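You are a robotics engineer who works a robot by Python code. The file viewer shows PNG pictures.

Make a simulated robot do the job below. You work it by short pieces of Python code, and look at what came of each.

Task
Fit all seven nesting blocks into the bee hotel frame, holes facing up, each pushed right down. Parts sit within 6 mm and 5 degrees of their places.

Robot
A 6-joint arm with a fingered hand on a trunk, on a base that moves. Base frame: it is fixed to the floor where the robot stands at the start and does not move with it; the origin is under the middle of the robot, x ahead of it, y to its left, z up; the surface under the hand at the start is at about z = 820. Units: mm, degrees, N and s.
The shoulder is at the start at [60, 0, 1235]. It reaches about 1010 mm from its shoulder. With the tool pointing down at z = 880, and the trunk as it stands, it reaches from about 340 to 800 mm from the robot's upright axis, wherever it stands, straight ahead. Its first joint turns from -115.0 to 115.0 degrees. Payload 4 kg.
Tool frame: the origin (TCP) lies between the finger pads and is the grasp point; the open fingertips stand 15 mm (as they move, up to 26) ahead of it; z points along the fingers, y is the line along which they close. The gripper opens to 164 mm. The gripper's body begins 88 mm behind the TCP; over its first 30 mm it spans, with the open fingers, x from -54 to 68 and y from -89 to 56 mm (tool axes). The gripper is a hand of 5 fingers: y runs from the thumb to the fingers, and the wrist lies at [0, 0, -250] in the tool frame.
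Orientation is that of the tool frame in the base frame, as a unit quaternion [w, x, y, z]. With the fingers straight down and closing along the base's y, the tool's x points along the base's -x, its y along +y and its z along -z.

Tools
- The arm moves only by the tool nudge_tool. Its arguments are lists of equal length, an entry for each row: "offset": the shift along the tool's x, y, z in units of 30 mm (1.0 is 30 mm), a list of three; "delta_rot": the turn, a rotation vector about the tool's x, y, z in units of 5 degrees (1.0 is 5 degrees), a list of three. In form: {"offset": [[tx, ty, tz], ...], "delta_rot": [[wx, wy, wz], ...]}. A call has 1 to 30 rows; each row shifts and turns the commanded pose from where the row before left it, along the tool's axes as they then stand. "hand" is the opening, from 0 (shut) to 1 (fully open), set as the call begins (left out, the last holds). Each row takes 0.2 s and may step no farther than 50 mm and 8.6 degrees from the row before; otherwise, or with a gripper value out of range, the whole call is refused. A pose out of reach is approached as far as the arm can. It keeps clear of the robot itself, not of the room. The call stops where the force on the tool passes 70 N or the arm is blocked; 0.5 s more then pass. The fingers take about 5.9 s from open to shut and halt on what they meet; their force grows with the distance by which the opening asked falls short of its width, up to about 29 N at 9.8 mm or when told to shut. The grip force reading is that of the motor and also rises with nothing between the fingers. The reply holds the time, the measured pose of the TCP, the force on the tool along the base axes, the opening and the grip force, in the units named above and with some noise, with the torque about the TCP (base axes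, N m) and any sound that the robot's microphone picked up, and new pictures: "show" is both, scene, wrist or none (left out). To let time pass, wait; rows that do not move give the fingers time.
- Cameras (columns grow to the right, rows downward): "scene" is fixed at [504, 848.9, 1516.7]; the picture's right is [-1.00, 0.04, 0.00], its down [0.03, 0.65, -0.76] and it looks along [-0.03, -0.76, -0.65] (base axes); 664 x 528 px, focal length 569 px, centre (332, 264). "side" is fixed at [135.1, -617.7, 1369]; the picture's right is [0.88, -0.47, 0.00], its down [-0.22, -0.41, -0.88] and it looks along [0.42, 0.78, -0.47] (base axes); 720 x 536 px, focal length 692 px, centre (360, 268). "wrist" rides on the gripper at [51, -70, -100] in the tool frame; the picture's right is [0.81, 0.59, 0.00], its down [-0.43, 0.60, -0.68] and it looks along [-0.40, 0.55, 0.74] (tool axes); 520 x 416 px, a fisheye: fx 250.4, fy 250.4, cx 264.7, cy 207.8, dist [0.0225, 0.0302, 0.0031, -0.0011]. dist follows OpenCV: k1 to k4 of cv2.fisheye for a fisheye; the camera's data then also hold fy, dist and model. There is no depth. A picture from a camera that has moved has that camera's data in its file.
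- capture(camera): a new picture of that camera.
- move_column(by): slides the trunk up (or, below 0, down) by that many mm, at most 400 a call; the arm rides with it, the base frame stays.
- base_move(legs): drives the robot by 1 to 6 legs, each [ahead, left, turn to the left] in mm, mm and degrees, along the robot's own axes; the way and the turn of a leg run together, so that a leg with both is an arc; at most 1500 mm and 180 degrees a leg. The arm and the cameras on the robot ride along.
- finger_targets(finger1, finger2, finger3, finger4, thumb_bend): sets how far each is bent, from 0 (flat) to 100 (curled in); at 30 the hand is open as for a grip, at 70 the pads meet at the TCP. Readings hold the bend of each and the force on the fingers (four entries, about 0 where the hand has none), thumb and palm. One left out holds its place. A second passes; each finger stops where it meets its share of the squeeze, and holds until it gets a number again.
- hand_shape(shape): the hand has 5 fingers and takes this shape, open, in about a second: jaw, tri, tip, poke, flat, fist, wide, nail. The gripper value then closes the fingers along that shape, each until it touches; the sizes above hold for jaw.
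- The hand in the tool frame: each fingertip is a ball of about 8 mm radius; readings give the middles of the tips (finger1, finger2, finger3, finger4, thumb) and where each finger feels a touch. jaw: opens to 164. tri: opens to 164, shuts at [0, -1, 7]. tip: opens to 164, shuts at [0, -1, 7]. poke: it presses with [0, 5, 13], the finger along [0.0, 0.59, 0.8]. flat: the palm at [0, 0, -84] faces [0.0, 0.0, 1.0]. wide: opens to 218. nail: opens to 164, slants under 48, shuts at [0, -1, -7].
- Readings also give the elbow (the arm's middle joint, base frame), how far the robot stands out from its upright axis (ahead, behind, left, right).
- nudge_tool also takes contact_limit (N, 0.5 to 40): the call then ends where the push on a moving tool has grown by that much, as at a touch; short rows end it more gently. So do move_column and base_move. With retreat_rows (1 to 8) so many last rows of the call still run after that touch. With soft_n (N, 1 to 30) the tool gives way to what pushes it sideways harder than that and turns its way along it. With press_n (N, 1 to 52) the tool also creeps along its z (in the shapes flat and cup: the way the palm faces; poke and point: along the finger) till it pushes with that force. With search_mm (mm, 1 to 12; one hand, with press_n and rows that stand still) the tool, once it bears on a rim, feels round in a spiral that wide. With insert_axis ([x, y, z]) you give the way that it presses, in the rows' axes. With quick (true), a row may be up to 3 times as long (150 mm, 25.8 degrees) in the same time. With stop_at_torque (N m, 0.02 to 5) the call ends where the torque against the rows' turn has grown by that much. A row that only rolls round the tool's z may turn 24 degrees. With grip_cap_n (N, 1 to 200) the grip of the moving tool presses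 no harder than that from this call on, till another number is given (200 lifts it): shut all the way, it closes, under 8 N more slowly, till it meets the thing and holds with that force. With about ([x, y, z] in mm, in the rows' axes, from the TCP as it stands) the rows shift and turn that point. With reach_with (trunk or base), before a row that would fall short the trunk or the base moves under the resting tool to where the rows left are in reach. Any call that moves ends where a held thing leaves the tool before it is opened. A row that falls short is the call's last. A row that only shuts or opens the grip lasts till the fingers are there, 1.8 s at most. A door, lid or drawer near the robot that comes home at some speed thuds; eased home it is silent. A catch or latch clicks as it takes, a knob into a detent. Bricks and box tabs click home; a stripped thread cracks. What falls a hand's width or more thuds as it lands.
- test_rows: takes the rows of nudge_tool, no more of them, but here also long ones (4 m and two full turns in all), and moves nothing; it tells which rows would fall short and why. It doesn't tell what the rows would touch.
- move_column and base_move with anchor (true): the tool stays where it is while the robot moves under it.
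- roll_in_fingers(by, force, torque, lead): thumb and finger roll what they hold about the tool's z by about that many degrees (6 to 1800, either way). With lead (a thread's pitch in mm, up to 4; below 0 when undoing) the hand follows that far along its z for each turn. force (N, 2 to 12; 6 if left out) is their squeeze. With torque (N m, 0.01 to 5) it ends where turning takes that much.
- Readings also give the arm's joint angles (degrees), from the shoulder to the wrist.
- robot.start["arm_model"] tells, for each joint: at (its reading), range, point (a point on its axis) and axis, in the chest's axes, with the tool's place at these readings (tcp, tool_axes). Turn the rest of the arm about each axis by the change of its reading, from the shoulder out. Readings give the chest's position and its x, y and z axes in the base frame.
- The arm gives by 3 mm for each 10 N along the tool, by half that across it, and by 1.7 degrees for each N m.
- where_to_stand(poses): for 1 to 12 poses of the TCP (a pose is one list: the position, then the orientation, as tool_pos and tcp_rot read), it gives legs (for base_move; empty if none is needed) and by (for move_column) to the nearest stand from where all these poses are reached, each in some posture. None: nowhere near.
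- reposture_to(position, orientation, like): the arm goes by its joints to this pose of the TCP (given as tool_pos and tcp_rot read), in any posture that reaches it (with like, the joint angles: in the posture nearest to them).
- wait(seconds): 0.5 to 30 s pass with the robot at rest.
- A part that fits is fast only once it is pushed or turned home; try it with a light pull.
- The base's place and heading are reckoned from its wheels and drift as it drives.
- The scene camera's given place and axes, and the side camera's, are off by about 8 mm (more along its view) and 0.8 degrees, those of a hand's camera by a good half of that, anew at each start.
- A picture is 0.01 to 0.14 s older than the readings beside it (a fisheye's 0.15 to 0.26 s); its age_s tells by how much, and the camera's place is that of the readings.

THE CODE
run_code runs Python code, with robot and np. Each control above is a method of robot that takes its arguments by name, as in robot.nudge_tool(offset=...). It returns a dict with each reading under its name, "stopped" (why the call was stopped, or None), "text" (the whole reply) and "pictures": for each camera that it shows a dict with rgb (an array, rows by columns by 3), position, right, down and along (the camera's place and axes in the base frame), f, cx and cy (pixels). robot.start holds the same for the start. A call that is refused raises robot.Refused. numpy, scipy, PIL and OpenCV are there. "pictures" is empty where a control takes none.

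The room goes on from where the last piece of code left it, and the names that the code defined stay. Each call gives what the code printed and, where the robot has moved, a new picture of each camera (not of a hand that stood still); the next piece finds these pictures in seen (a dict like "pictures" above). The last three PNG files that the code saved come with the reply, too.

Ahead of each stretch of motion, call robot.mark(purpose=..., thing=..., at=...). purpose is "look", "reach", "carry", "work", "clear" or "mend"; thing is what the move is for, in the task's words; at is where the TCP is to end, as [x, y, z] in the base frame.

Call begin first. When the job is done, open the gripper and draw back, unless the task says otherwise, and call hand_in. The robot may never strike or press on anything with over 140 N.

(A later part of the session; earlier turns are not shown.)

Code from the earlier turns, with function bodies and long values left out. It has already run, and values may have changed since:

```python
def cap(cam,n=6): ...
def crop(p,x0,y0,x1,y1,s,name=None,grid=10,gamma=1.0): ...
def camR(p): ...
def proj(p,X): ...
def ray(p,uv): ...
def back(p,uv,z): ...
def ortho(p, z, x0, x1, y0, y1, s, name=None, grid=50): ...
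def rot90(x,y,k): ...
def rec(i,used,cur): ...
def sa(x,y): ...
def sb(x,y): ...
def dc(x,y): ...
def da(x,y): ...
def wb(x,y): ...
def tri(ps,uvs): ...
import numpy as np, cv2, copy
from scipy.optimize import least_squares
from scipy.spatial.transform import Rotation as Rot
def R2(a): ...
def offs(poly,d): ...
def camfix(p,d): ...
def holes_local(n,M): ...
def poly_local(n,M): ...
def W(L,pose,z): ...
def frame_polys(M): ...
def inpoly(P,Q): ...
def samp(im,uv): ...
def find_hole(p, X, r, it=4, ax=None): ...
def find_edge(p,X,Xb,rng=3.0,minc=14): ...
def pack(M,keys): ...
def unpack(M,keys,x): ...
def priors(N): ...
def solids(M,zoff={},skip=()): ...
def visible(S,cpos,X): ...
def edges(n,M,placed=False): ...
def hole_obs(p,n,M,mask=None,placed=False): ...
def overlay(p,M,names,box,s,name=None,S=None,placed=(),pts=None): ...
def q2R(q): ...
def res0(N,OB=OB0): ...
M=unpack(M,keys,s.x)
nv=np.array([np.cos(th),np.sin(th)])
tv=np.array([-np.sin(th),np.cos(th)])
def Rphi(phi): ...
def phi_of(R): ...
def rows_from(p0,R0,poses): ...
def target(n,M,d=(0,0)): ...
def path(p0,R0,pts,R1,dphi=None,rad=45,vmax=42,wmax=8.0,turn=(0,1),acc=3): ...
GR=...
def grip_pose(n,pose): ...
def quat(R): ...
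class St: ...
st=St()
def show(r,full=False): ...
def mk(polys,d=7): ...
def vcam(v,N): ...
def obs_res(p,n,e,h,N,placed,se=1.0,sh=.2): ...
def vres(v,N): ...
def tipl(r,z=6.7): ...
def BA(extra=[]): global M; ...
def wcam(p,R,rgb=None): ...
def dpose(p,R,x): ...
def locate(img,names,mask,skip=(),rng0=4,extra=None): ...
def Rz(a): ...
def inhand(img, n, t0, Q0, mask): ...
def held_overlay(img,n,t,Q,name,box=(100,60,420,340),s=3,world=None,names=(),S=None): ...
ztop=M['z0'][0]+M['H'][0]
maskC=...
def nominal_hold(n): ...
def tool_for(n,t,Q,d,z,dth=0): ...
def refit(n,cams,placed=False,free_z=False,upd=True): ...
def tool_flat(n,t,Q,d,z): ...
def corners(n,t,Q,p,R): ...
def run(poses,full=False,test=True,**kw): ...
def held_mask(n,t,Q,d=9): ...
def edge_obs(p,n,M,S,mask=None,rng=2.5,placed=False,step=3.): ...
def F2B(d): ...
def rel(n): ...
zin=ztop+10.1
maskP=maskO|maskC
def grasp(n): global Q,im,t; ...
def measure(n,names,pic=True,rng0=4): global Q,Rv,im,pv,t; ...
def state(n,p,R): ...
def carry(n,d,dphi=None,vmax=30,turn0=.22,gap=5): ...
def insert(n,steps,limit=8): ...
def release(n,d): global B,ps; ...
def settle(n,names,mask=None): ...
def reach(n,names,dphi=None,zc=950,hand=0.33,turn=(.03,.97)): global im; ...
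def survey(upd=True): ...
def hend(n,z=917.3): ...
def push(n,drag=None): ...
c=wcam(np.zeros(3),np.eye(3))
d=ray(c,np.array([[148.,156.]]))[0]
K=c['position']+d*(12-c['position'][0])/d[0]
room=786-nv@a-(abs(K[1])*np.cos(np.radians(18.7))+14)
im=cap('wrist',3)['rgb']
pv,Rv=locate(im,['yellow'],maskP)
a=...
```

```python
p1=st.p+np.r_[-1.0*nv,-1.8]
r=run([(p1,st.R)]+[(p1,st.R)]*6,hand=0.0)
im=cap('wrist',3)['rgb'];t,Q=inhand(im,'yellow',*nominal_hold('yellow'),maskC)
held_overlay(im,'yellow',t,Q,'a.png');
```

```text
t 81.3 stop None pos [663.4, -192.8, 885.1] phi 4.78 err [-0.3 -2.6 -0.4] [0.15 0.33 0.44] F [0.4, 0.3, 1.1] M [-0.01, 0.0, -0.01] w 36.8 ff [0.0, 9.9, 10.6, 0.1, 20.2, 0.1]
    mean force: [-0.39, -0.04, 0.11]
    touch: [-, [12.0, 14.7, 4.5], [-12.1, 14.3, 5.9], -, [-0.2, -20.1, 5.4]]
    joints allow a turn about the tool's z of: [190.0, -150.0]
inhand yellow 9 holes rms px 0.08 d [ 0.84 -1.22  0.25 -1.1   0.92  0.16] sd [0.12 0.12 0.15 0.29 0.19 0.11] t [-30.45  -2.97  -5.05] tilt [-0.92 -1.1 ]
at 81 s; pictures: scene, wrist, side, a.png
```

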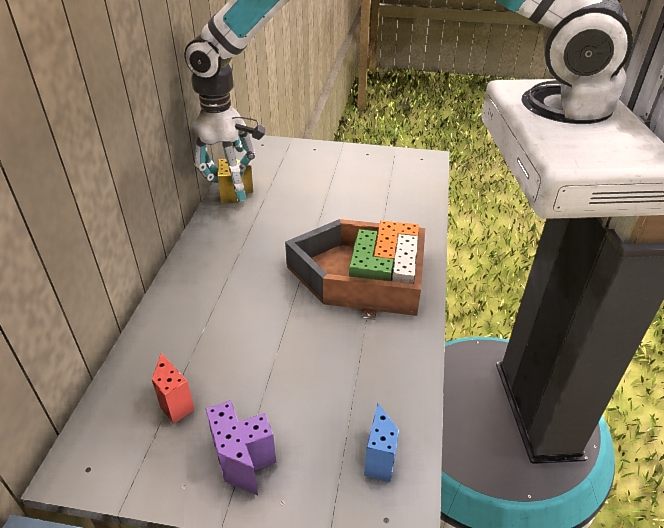

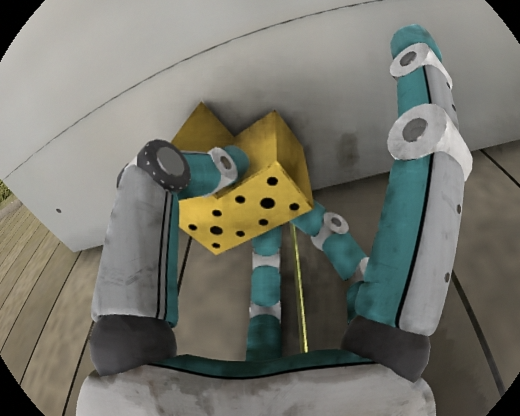

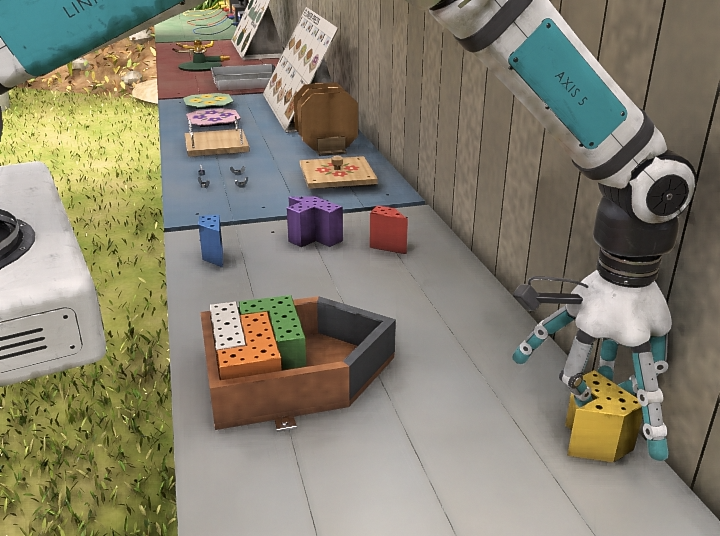

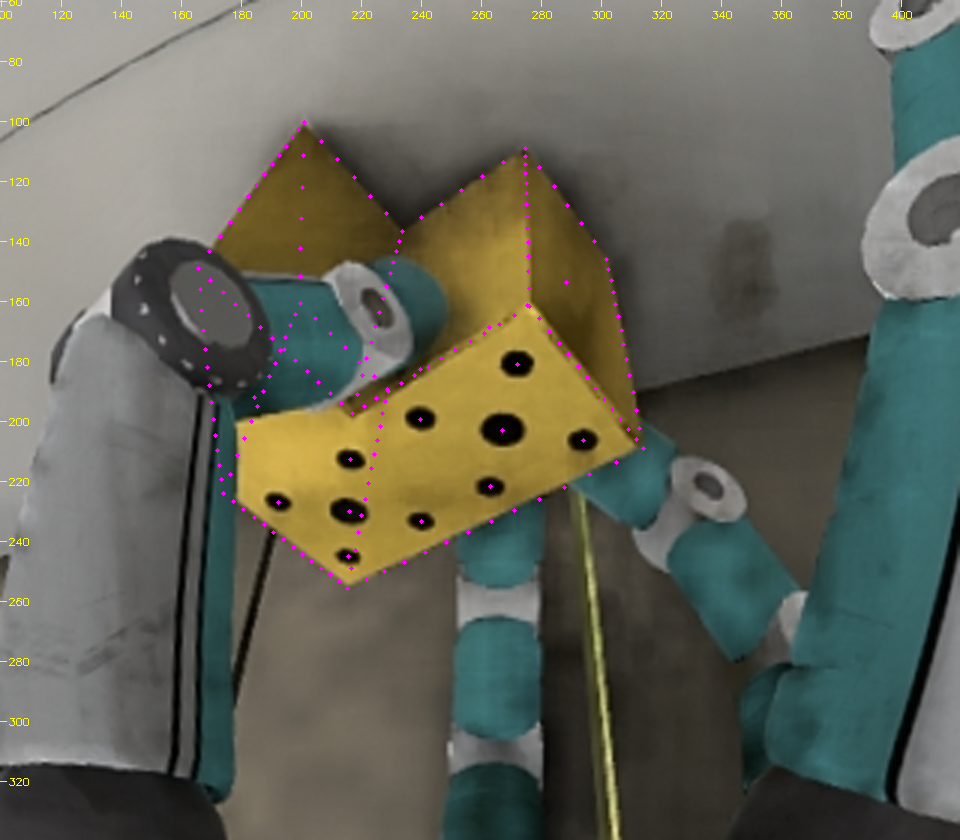

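```python
n='yellow';pb,Rb=tool_for(n,t,Q,(4,3),zin+73);zc=pb[2]+10
robot.mark(purpose='carry',thing='yellow nesting block',at=tool_for(n,t,Q,(0,0),zin+22)[0].round(1).tolist())
PP=path(st.p,st.R,[np.r_[st.p[:2]-55*nv+15*tv,zc],np.r_[pb[:2],zc],pb],Rb,dphi=163,rad=[(45,60),(25,10)],vmax=28,wmax=7.8,turn=(.15,.98))
print(len(PP),[round(754-max(nv@(p+R@np.array(k))[:2] for k in([-122,-40,0],[122,-40,0],[-36,54,-40],[36,54,-40]))) for p,R in PP[:12]])
r=run(PP)
if not r['stopped']: measure('yellow',['frame','white','orange','green','blue'])
```

```text
26 [7, 16, 30, 39, 48, 59, 72, 74, 73, 73, 75, 79]
t 87.3 stop None pos [434.7, 84.6, 972.1] phi 167.49 err [-0.1 -4.   3.7] [0.15 0.45 0.21] F [0.0, -0.3, -0.9] M [0.01, 0.03, 0.02] w 36.3 ff [0.1, 16.5, 16.6, 0.0, 33.1, 0.1]
    touch: [-, [13.3, 13.0, 6.1], [-12.3, 12.8, 4.8], -, [0.4, -21.6, 6.0]]
    joints allow a turn about the tool's z of: [330.0, -10.0]
inhand yellow 10 holes rms px 0.03 d [-0.19 -1.41  0.65  0.03  1.    0.12] sd [0.11 0.1  0.14 0.21 0.15 0.1 ] t [-30.64  -4.37  -4.39] tilt [-1.91 -1.07]
locate d [  6.57   4.36 -13.18  -0.66   4.5   -0.36] sd [0.56 0.69 0.62 0.28 0.36 0.27] n 43 rms 3.32
yellow top off [-2.01 10.37 57.99] bottom off [ 1.1   5.36 58.24] yaw -0.36 lean [-2.62  4.22]
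at 87 s; pictures: scene, wrist, side, a.png
```

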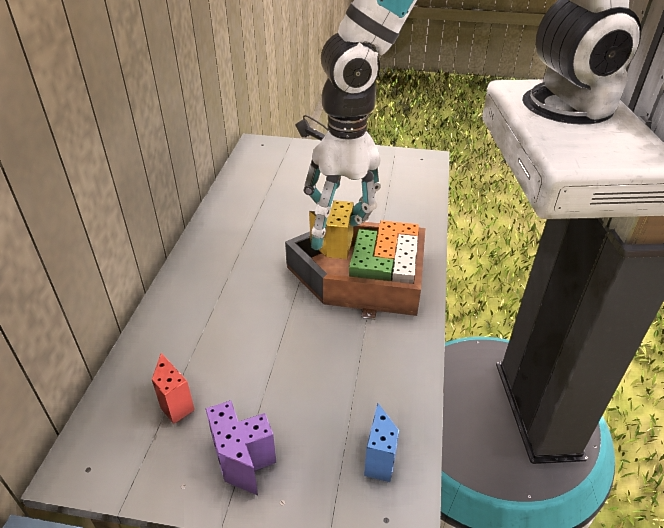

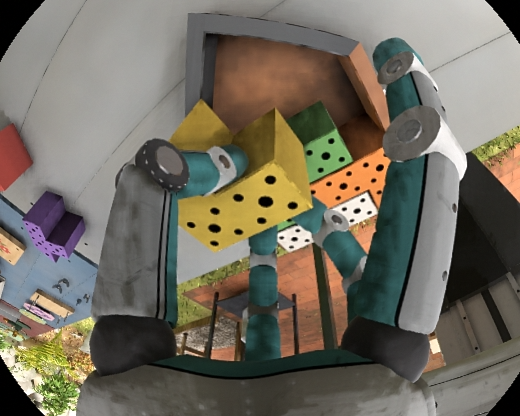

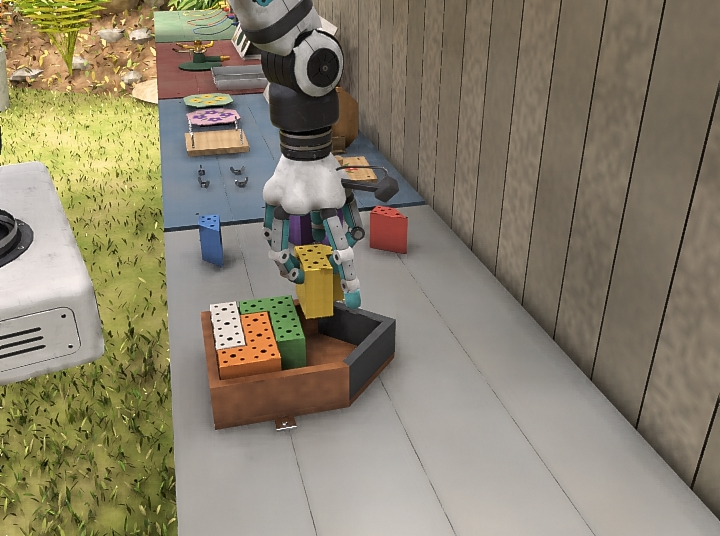

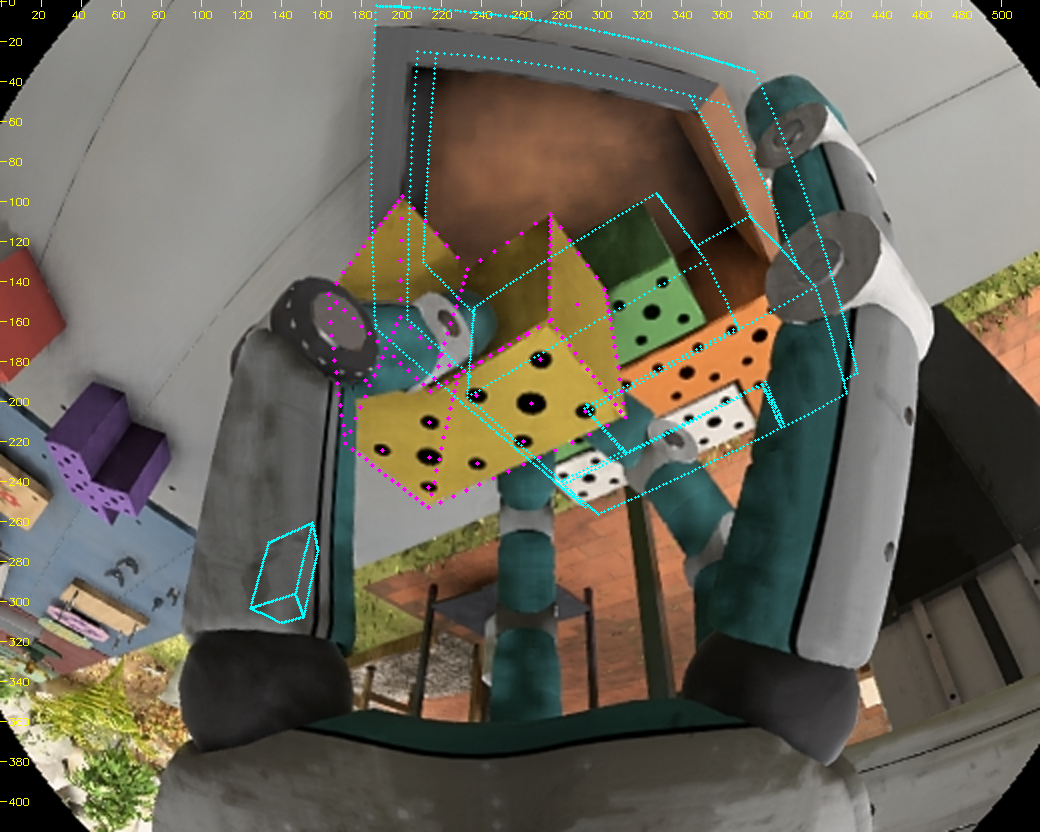

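```python
_locate=locate
def locate(img,names,mask,skip=(),rng0=4,extra=None):
    keep=(st.p,st.R);r=st.last;p=np.array(r['tool_pos'])
    st.p=p+[0.3,-np.interp(p[1],[-200,80,330],[-1,2,4]),1.8];st.R=q2R(r['tcp_rot'])
    try: return _locate(img,names,mask,skip,rng0,extra)
    finally: st.p,st.R=keep
measure('yellow',['frame','white','orange','green','purple'])
```

```text
inhand yellow 10 holes rms px 0.03 d [-0.   -0.    0.   -0.01 -0.    0.  ] sd [0.11 0.1  0.14 0.2  0.15 0.1 ] t [-30.64  -4.38  -4.39] tilt [-1.91 -1.08]
locate d [-0.76 -0.2  -2.63  0.17  0.14 -0.1 ] sd [0.16 0.08 0.14 0.04 0.07 0.02] n 237 rms 0.42
yellow top off [10.03  5.26 75.33] bottom off [11.    4.52 75.34] yaw -0.02 lean [-0.82  0.62]
at 87 s; pictures: a.png
```

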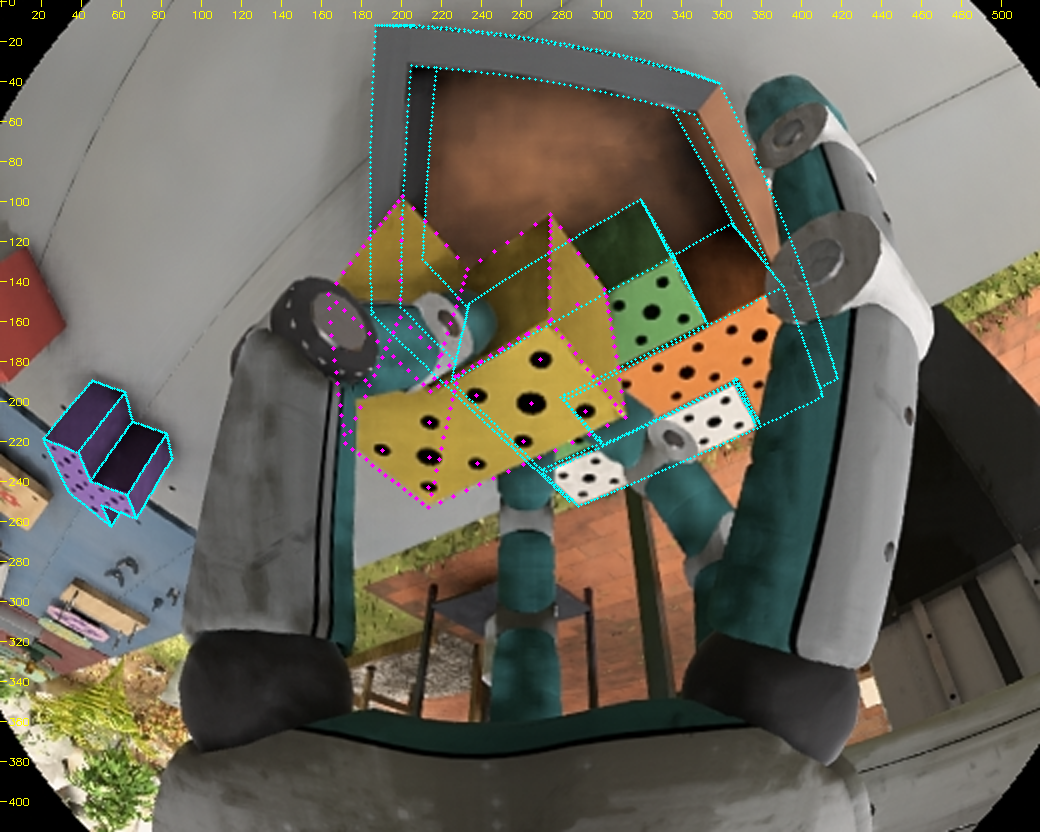

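```python
h=hend('yellow');print(h)
r=insert('yellow',[(10,4.3,70),(8.5,3.8,63),(7,3,56),(5.5,1.5,49),(4,-.5,42),(2.5,-2.2,35),(.8,-3.2,28),(-.7,-3.3,h)])
measure('yellow',['frame','white','orange','purple'])
```

```text
21.848012881152272
t 90.1 stop None pos [429.4, 97.5, 917.0] phi 167.39 err [ 1.   2.7 -0.3] [-0.34 -0.14 -0.01] F [1.2, -0.4, -1.9] M [-0.06, 0.04, 0.01] w 36.3 ff [0.0, 16.4, 16.8, 0.0, 33.8, 0.0]
    touch: [-, [13.4, 13.1, 6.4], [-12.9, 13.3, 5.1], -, [-0.2, -22.2, 6.2]]
    joints allow a turn about the tool's z of: [330.0, -10.0]
inhand yellow 10 holes rms px 0.03 d [-0.04 -0.12  0.07  0.21  0.06  0.17] sd [0.11 0.1  0.14 0.2  0.15 0.1 ] t [-30.68  -4.5   -4.32] tilt [-1.97 -0.87]
locate d [ 0.09 -0.42 -1.14  0.2   0.23  0.01] sd [0.17 0.11 0.16 0.07 0.09 0.03] n 160 rms 0.41
yellow top off [-1.23 -1.82 22.06] bottom off [-0.96 -1.64 22.06] yaw -0.17 lean [-0.22 -0.15]
at 90 s; pictures: scene, wrist, side, a.png
```

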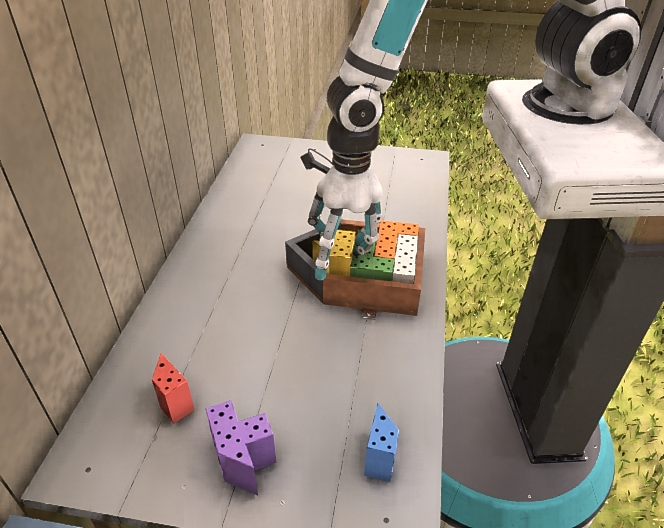

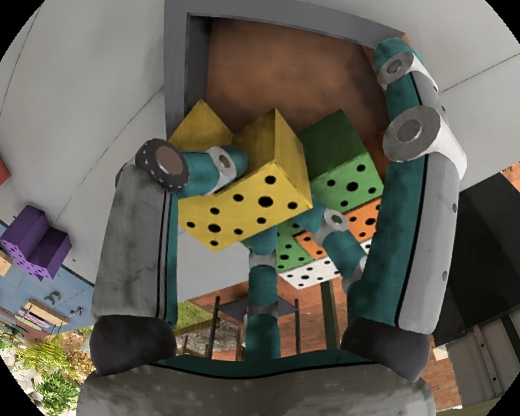

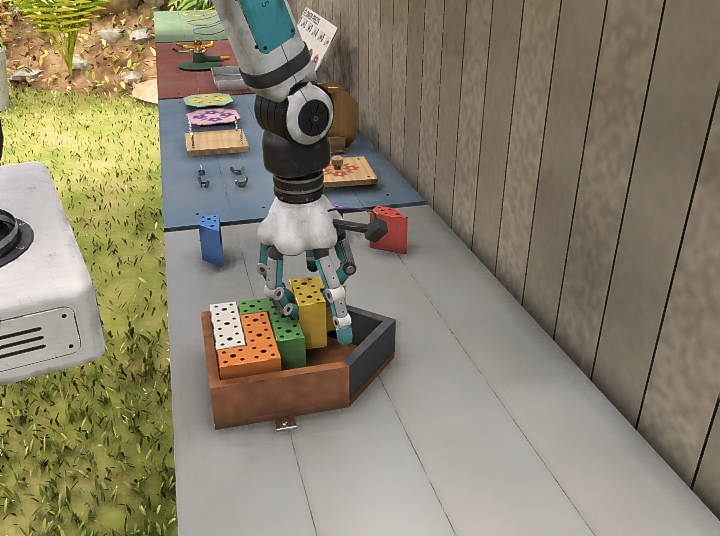

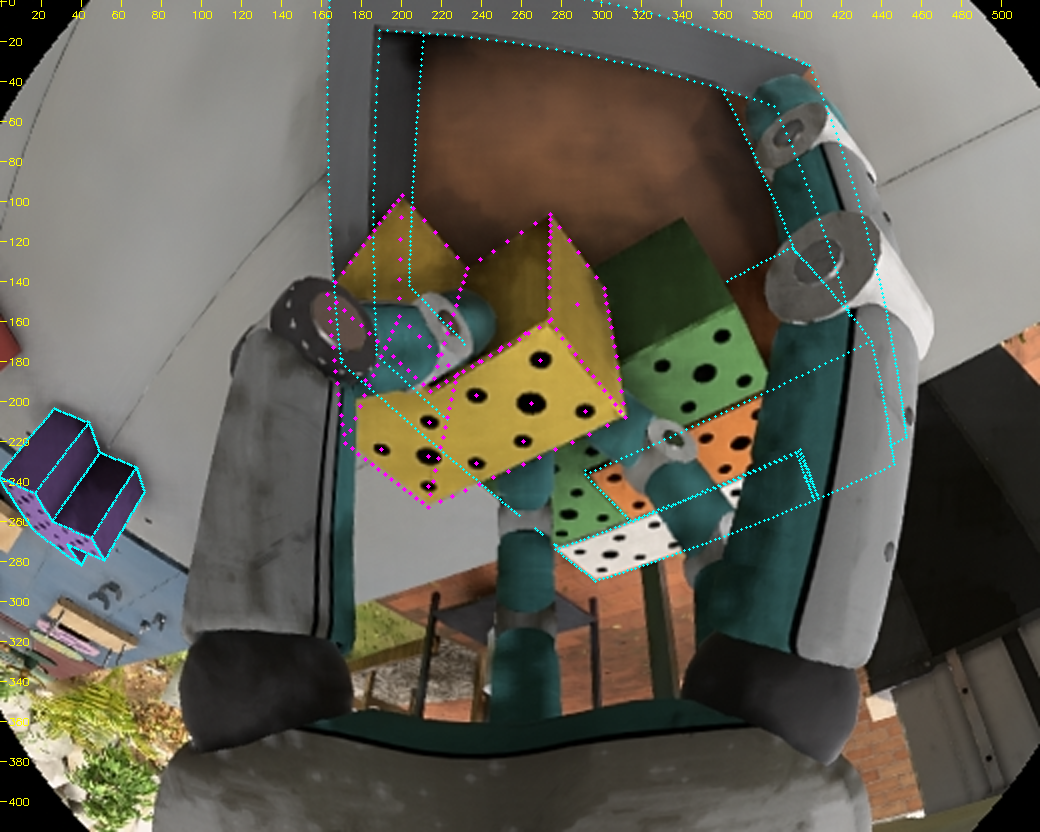

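```python
release('yellow',None)
p_,R_,dz=settle('yellow',['frame','white','orange','purple'])
```

```text
t 91.3 stop None pos [429.3, 97.5, 916.7] phi 167.39 err [-0.5  2.6 -1. ] [-0.2  -0.23 -0.01] F [-0.7, -0.7, -0.5] M [0.02, 0.0, -0.02] w 43.5 ff [0.1, 0.0, 0.0, 0.1, 0.3, 0.1]
    mean force: [-0.06, -0.13, -0.85]
    joints allow a turn about the tool's z of: [330.0, -10.0]
locate d [-0.05 -0.65 -0.91  0.29  0.19  0.02] sd [0.18 0.11 0.16 0.07 0.1  0.03] n 166 rms 0.42
yellow holes [4] pose [438.51 117.89  78.29  -0.93] moved [-3.74 -4.29  1.16] rms 5.45
rel [ 5.02 -2.69  1.16] dz -0.93
at 91 s; pictures: scene, wrist, side, a.png
```

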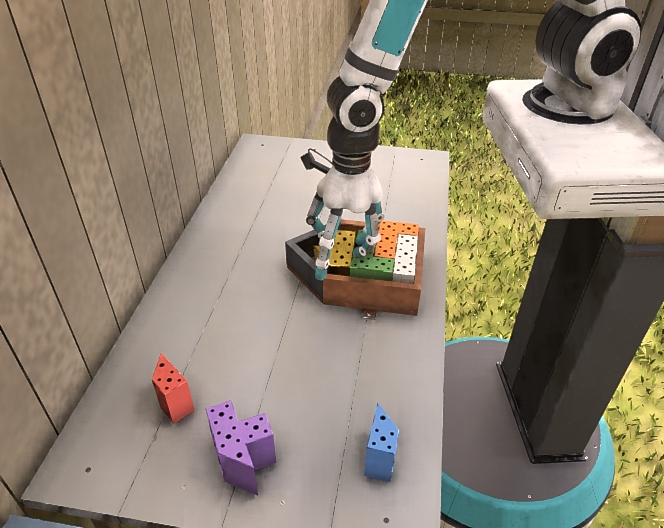

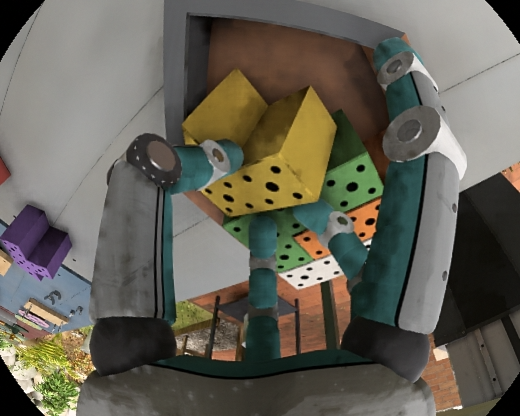

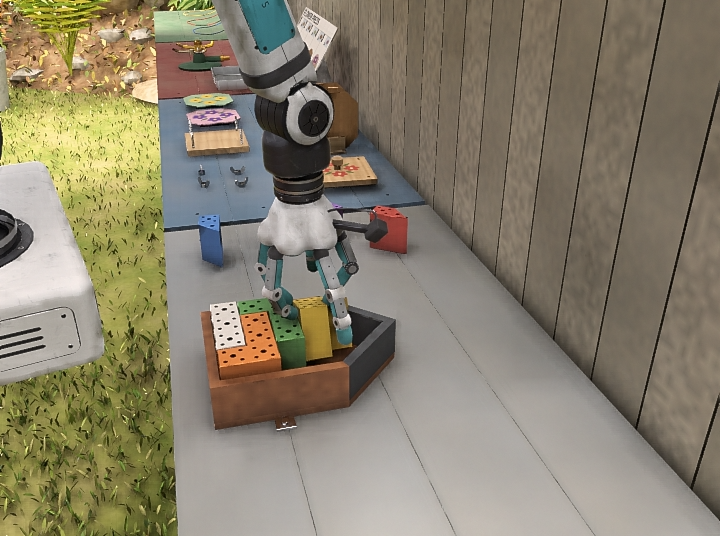

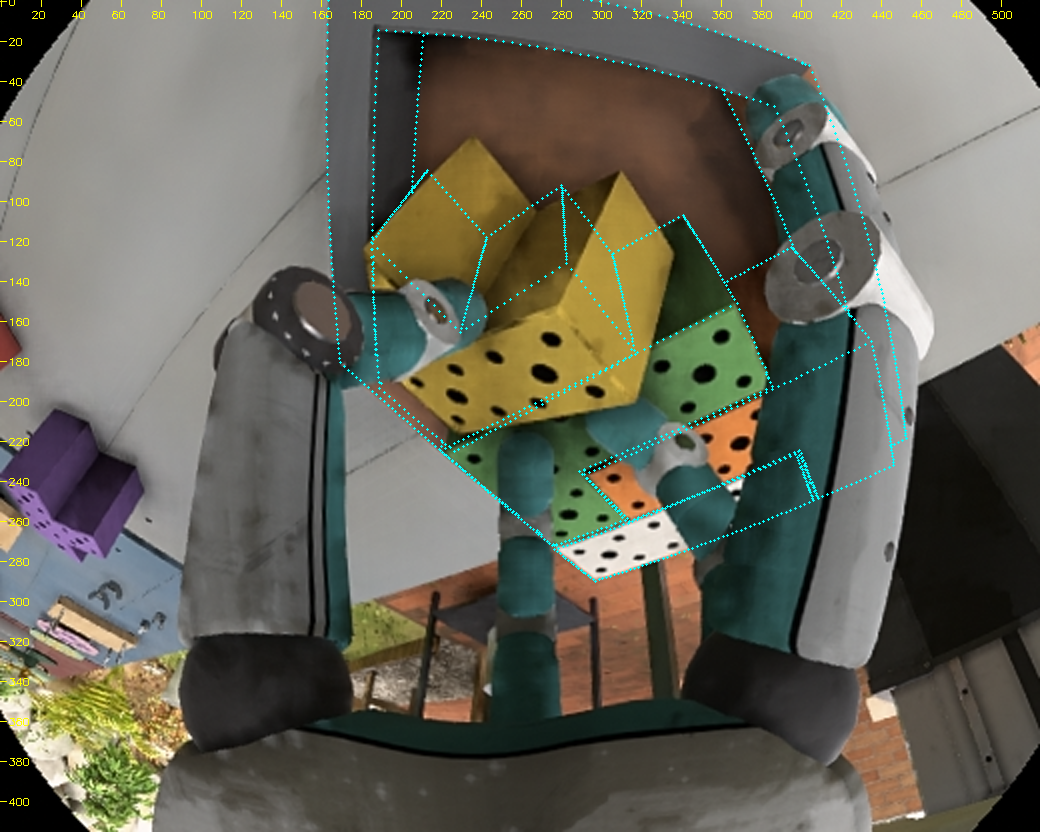

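```python
print(st.last['text'])
im=cap('wrist',4)['rgb'];pv,Rv=p_,R_
c=wcam(np.zeros(3),np.eye(3),im);cc=M['c'][0];hd=M['hd'][0];P=poly_local('yellow',M)
L=np.array([(-cc,0,0),(0,0,0),(-cc-hd,-hd,0),(-cc-hd,hd,0),(-cc+hd,-hd,0),(*P[1],0),(*P[2],0),(*P[1],-68),(*P[2],-68),(*P[4],-68),(*P[4],0)])
U=np.array([(544,373),(457,397),(551,340),(595,392),(494,357),(637,400),(560,307),(673,250),(621,172),(473,137),(363,247)])/2-.5
s=least_squares(lambda x:(proj(c,dpose(t,Q,x)[0]+L@dpose(t,Q,x)[1].T)-U).ravel(),np.zeros(6));print(s.x.round(1),s.fun.round(1))
t2,Q2=dpose(t,Q,s.x)
state_=(t,Q);t,Q=t2,Q2;state('yellow',pv,Rv);print(corners('yellow',t,Q,pv,Rv).round(1))
tipsB=(np.array(st.last['fingertips'])-t)@Q;print('tips in block frame',tipsB.round(1))
held_overlay(im,'yellow',t,Q,'a.png',box=(130,40,410,300),s=4)
crop(cap('scene',4),290,200,430,320,7,'b.png');crop(cap('side',4),230,250,410,390,6,'c.png');
```

```text
t: 91.3
tool_pos: [429.3, 97.5, 916.7]
tcp_rot: [0.018, -0.625, 0.78, 0.0]
force: [-0.7, -0.7, -0.5]
mean force: [-0.06, -0.13, -0.85]
moment: [0.02, 0.0, -0.02]
width: 43.5
finger_force: 0.1
shape: tri
bend: [26.0, 61.0, 61.0, 27.0, 59.0]
finger forces: [0.1, 0.0, 0.0, 0.1, 0.3, 0.1]
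fingertips: [[90.1, -28.9, 4.6], [15.4, 22.3, 6.6], [-15.5, 21.4, 6.2], [-89.1, -29.0, 4.9], [0.2, -29.7, 6.4]]
joint angles: [-13.9, 24.5, 0.0, 133.0, 3.1, 20.6, -156.4]
elbow: [237.2, 44.1, 1524.6]
joints allow a turn about the tool's z of: [330.0, -10.0]
trunk travel left (down, up): [-749.0, 241.0]
robot x, y, heading: [-0.3, 2.9, -0.2]
stands out: [509.0, 308.0, 308.0, 308.0]
chest position: [0.8, 2.5, 1220.1]
chest axes: [[1.0, 0.0, -0.0011], [0.0, 1.0, -0.0012], [0.0011, 0.0012, 1.0]]
[ 7.6  0.1 20.8 -0.6 20.8 -1. ] [ 0.5 -0.1 -0.2 -0.   0.7 -1.2  0.4 -0.9  0.6 -0.4 -0.9  1.9 -0.5 -0.7
 -0.4  1.5 -0.3 -0.7  0.5 -0.9 -0.4  1.7]
yellow top off [ 5.98 -1.72  0.96] bottom off [30.29 -1.88  5.46] yaw 0.61 lean [-20.49   0.13]
[[-63.5  34.4 895.8]
 [  2.1  35.1 920.9]
 [  1.8  69.6 920.7]
 [-31.6  69.3 908. ]
 [-31.9 104.1 907.8]
 [-63.8  69.3 895.6]
 [-39.2  34.2 832.3]
 [ 26.4  34.9 857.4]
 [ 26.1  69.5 857.2]
 [ -7.2  69.1 844.5]
 [ -7.5 104.  844.3]
 [-39.5  69.1 832.1]]
tips in block frame [[-109.2  -23.9  -32.4]
 [ -39.    27.    -6.3]
 [ -10.7   26.     6. ]
 [  56.1  -24.5   36.8]
 [ -25.7  -25.     0.8]]
at 91 s; pictures: a.png, b.png, c.png
```

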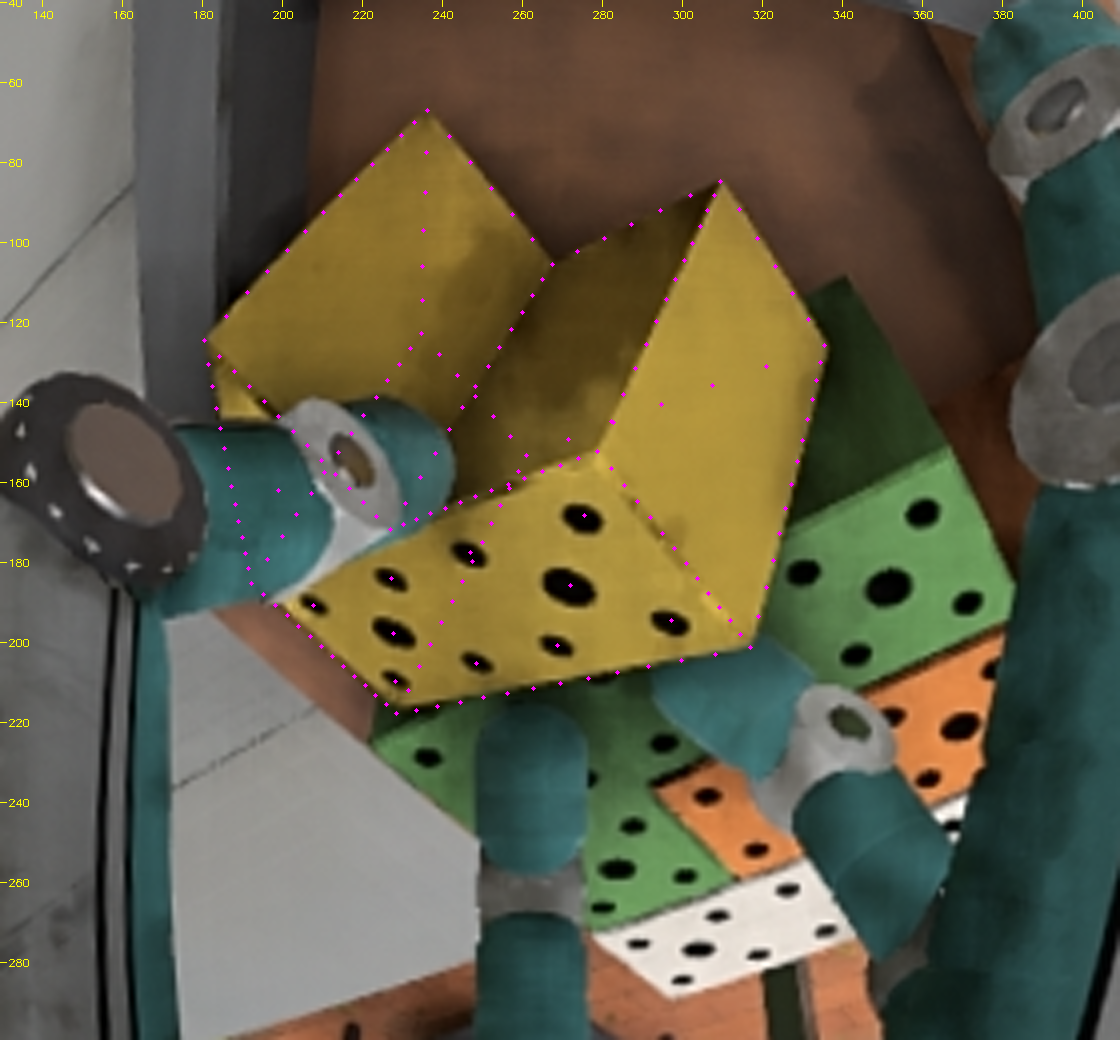

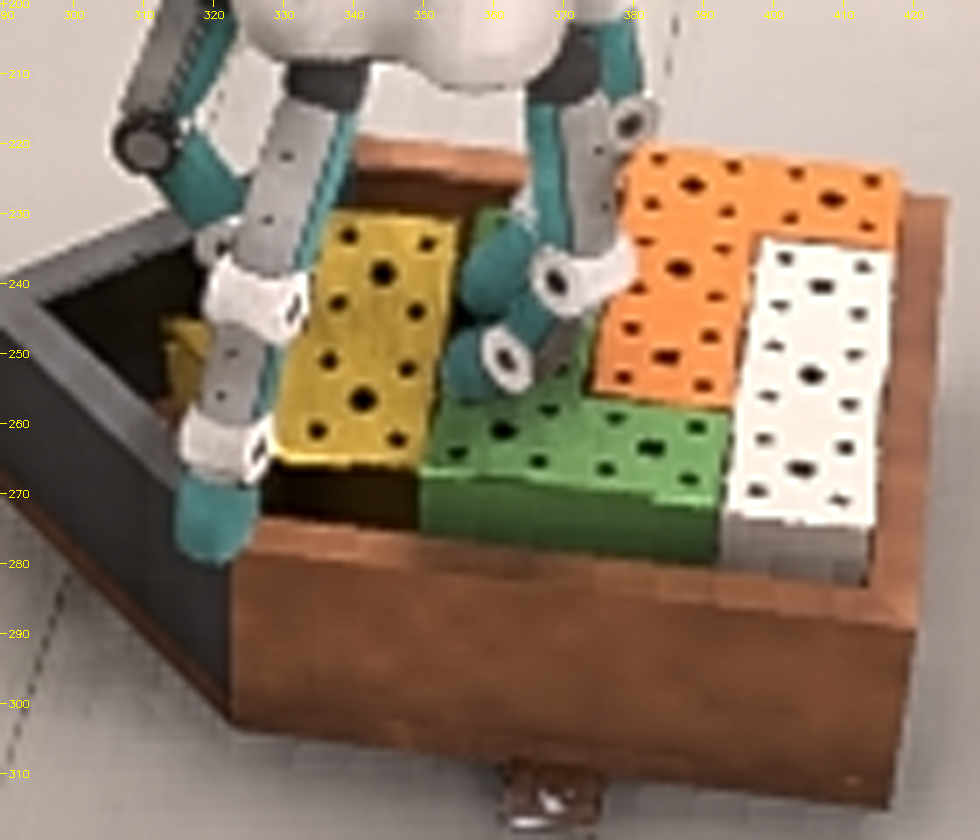

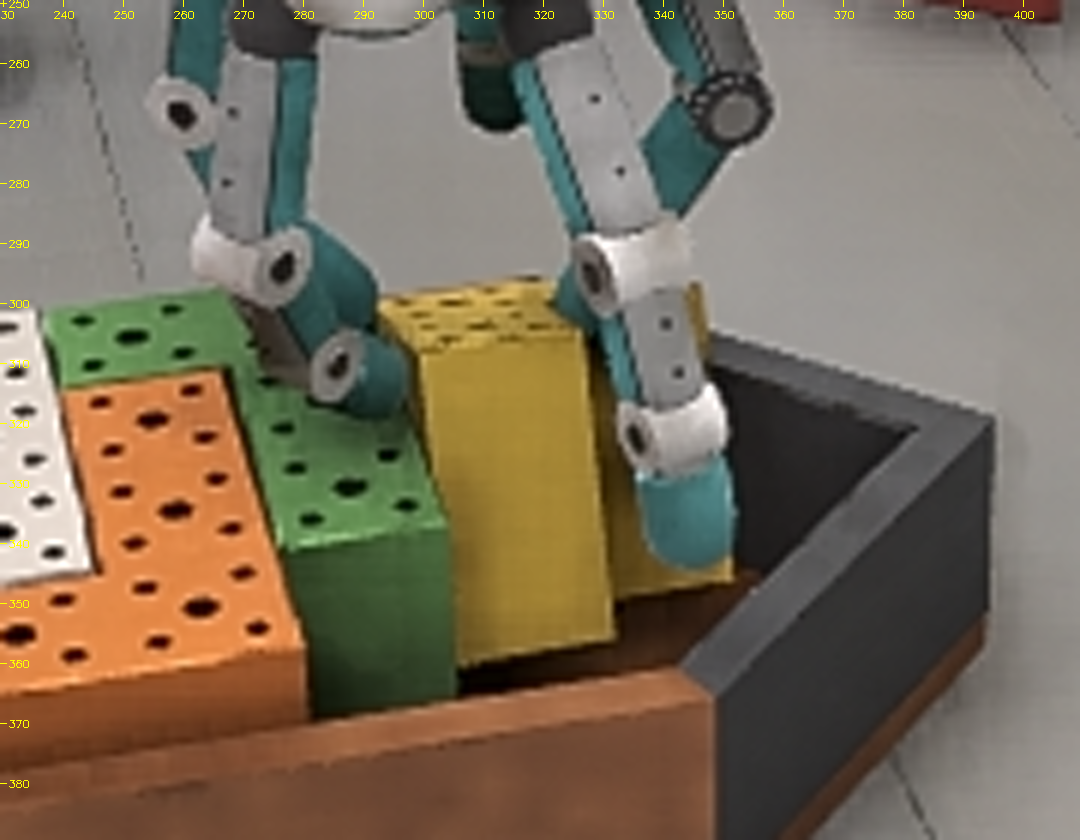

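```python
st.p,st.R=pv,Rv
robot.mark(purpose='mend',thing='yellow nesting block',at=(st.p+F2B((30,0,2))).round(1).tolist())
r=run([(st.p+F2B((x,0,z)),st.R) for x,z in((2,0),(5,0),(9,0),(13,0),(17,0),(21,.3),(25,1),(30,2))],hand=0.36)
B={'wrist':cap('wrist',3)}
M['yellow']=target('yellow',M,(31.5,-1.5))
p_,R_,dz=settle('yellow',['frame','white','orange','purple'])
```

```text
t 93.4 stop None pos [422.1, 68.5, 917.7] phi 167.48 err [-0.8  3.  -1.9] [-0.13 -0.2   0.07] F [0.1, 0.8, 0.1] M [-0.02, 0.0, -0.01] w 58.3 ff [0.1, 0.0, 0.1, 0.1, 0.0, 0.0]
    joints allow a turn about the tool's z of: [330.0, -10.0]
locate d [ 0.38 -0.45  0.63  0.16  0.18 -0.03] sd [0.13 0.07 0.12 0.05 0.08 0.02] n 227 rms 0.41
yellow holes [7] pose [4.3665e+02 9.2590e+01 8.5320e+01 5.0000e-02] moved [2.88 0.79 8.19] rms 0.42
rel [30.09  1.13  8.19] dz 0.05
at 93 s; pictures: scene, wrist, side, a.png
```

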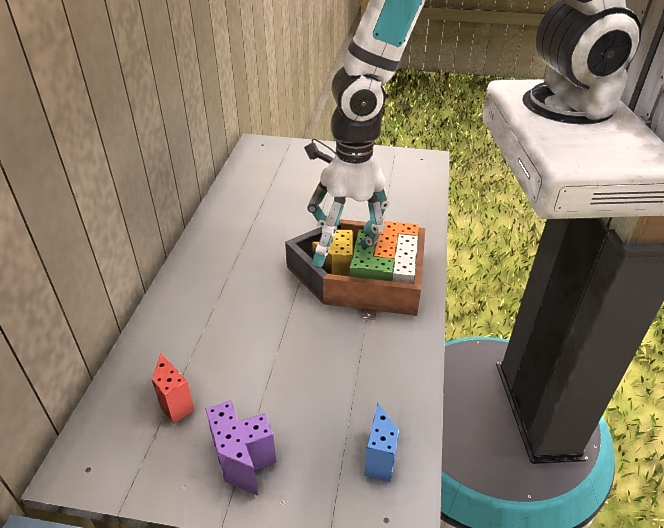

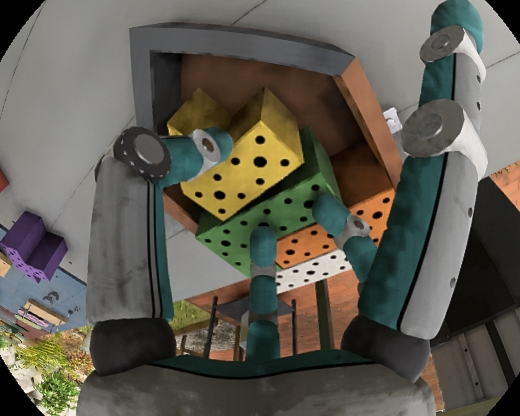

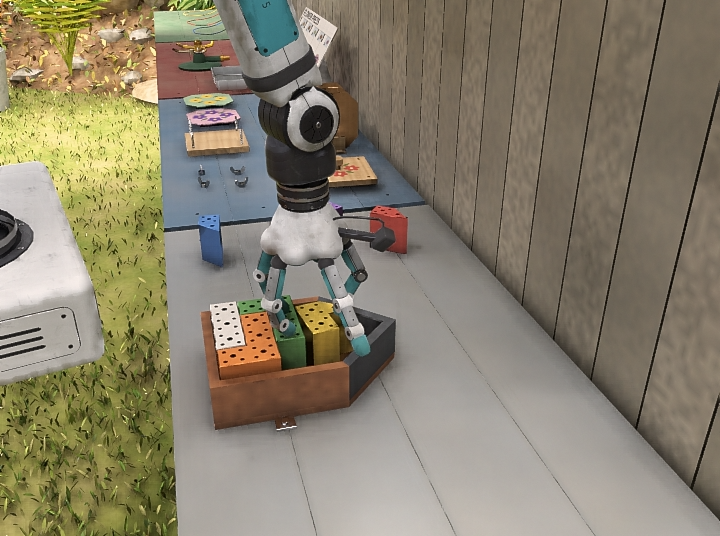

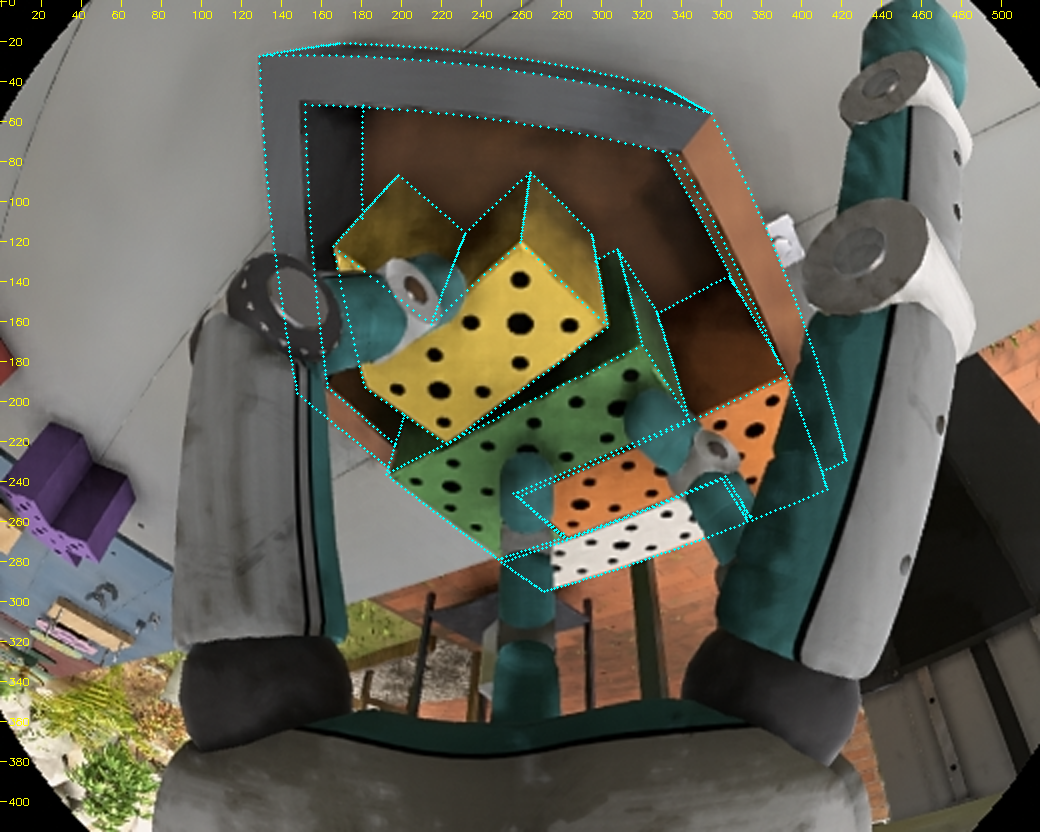

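```python
st.p,st.R=p_,R_
F=Rz(M['frame'][2]);FO_=np.r_[M['frame'][:2],0];thl=np.array([0,-37,7.])
Rt=Rot.from_rotvec(-np.radians(15)*F[:,0]).as_matrix()@Rphi(165)
def thumb_at(x,y,z,R=Rt): return FO_+F@[x,y,z]-R@thl
PP=path(st.p,st.R,[thumb_at(46,62,916),thumb_at(44,61.5,895.5)],Rt,rad=7,vmax=14,turn=(0,.7),acc=2)
P2=[(thumb_at(44+(5.5-44)*k,61.5+(48.5-61.5)*k,895.5),Rt) for k in np.linspace(0,1,10)[1:]]
tl_=np.array(st.last['fingertips'])
for p,R in PP+P2[-1:]: print((((tl_@R.T+p)-FO_)@F)[[4,1,2,0,3]].round(0).tolist())
print(robot.test_rows(**rows_from(st.p,st.R,PP+P2))['text'])
```

```text
[[11.0, 82.0, 914.0], [33.0, 13.0, 915.0], [-10.0, 15.0, 917.0], [124.0, 81.0, 929.0], [-102.0, 81.0, 935.0]]
[[22.0, 76.0, 915.0], [44.0, 7.0, 921.0], [0.0, 9.0, 922.0], [135.0, 76.0, 931.0], [-91.0, 78.0, 934.0]]
[[33.0, 70.0, 915.0], [54.0, 1.0, 927.0], [10.0, 4.0, 928.0], [146.0, 69.0, 932.0], [-80.0, 75.0, 933.0]]
[[45.0, 64.0, 914.0], [65.0, -4.0, 932.0], [21.0, -1.0, 931.0], [157.0, 63.0, 932.0], [-68.0, 71.0, 930.0]]
[[45.0, 63.0, 902.0], [65.0, -5.0, 920.0], [21.0, -2.0, 919.0], [157.0, 62.0, 920.0], [-68.0, 70.0, 918.0]]
[[44.0, 62.0, 896.0], [64.0, -5.0, 914.0], [20.0, -2.0, 913.0], [157.0, 62.0, 914.0], [-69.0, 70.0, 912.0]]
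[[6.0, 49.0, 896.0], [26.0, -18.0, 914.0], [-18.0, -15.0, 913.0], [118.0, 49.0, 914.0], [-107.0, 57.0, 912.0]]
every row is in reach
fingertips at the last pose, as now bent (base frame): [[399.0, -43.0, 912.0], [354.0, 62.0, 911.0], [366.0, 104.0, 911.0], [455.0, 175.0, 909.0], [424.0, 67.0, 893.0]]
at 93 s; pictures: scene, wrist, side
```

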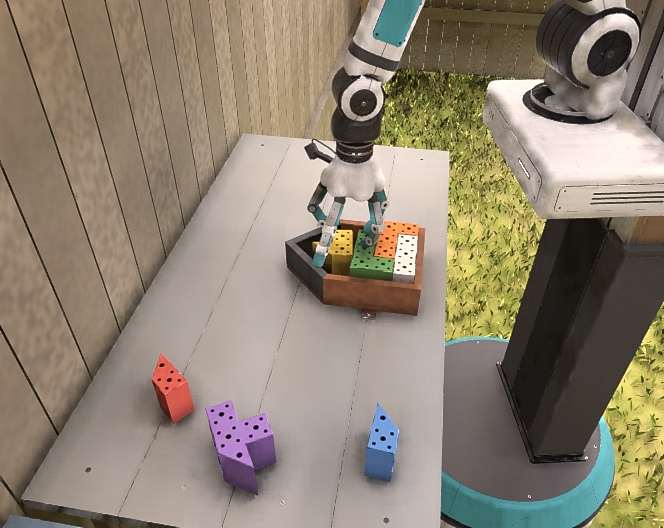

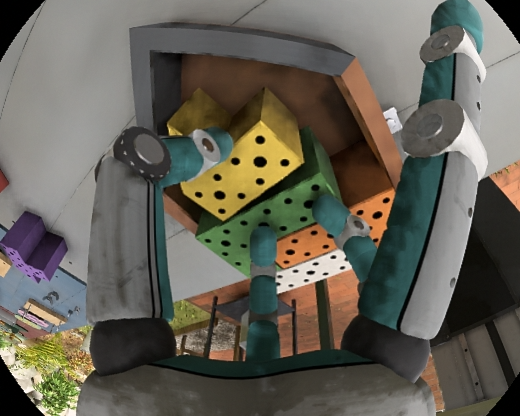

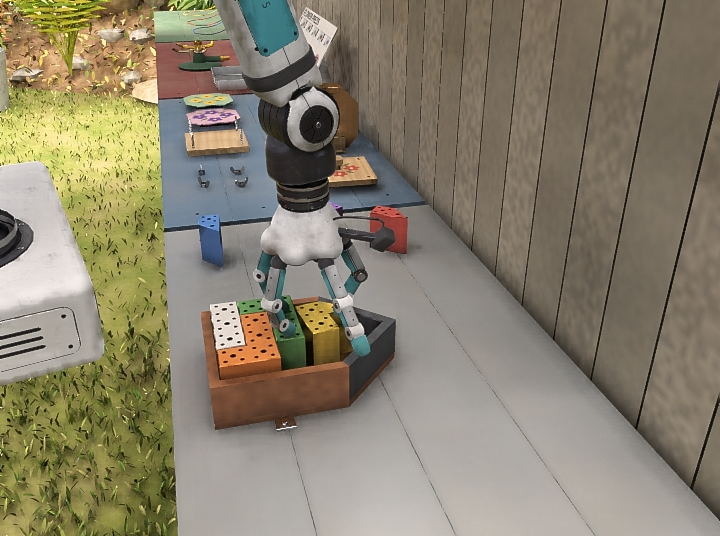

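```python
robot.mark(purpose='mend',thing='yellow nesting block',at=P2[-1][0].round(1).tolist())
r=run(PP)
if not r['stopped'] and max(r['finger forces'])<1.5:
    r=run(P2,contact_limit=5)
B={'wrist':cap('wrist',3)}
M['yellow']=target('yellow',M,(0,-1.5))
p_,R_,dz=settle('yellow',['frame','white','orange','purple'])
```

```text
t 95.0 stop None pos [394.4, 37.2, 908.8] phi 165.04 err [-1.1  3.  -3. ] [ 0.21 -0.17  0.05] F [0.4, 0.8, 0.2] M [0.0, 0.04, 0.02] w 58.2 ff [0.0, 0.0, 0.1, 0.0, 0.0, 0.1]
    joints allow a turn about the tool's z of: [340.0, 0.0]
t 97.3 stop None pos [390.8, 76.5, 909.4] phi 164.98 err [-0.6  1.9 -2.4] [ 0.25 -0.43 -0.03] F [0.2, -0.5, -0.9] M [0.0, 0.0, -0.04] w 58.8 ff [0.1, 0.0, 0.0, 0.0, 0.6, 0.0]
    touch: [-, -, -, -, [-7.0, -40.0, 2.4]]
    joints allow a turn about the tool's z of: [330.0, 0.0]
locate d [ 0.89 -1.23 -0.25  0.02  0.23 -0.1 ] sd [0.14 0.07 0.08 0.04 0.06 0.03] n 130 rms 0.53
yellow holes [0] pose [440.78 122.51  77.13   0.  ] moved [0. 0. 0.] rms 0.0
rel [-0.  -1.5  0. ] dz 0.0
at 97 s; pictures: scene, wrist, side, a.png
```

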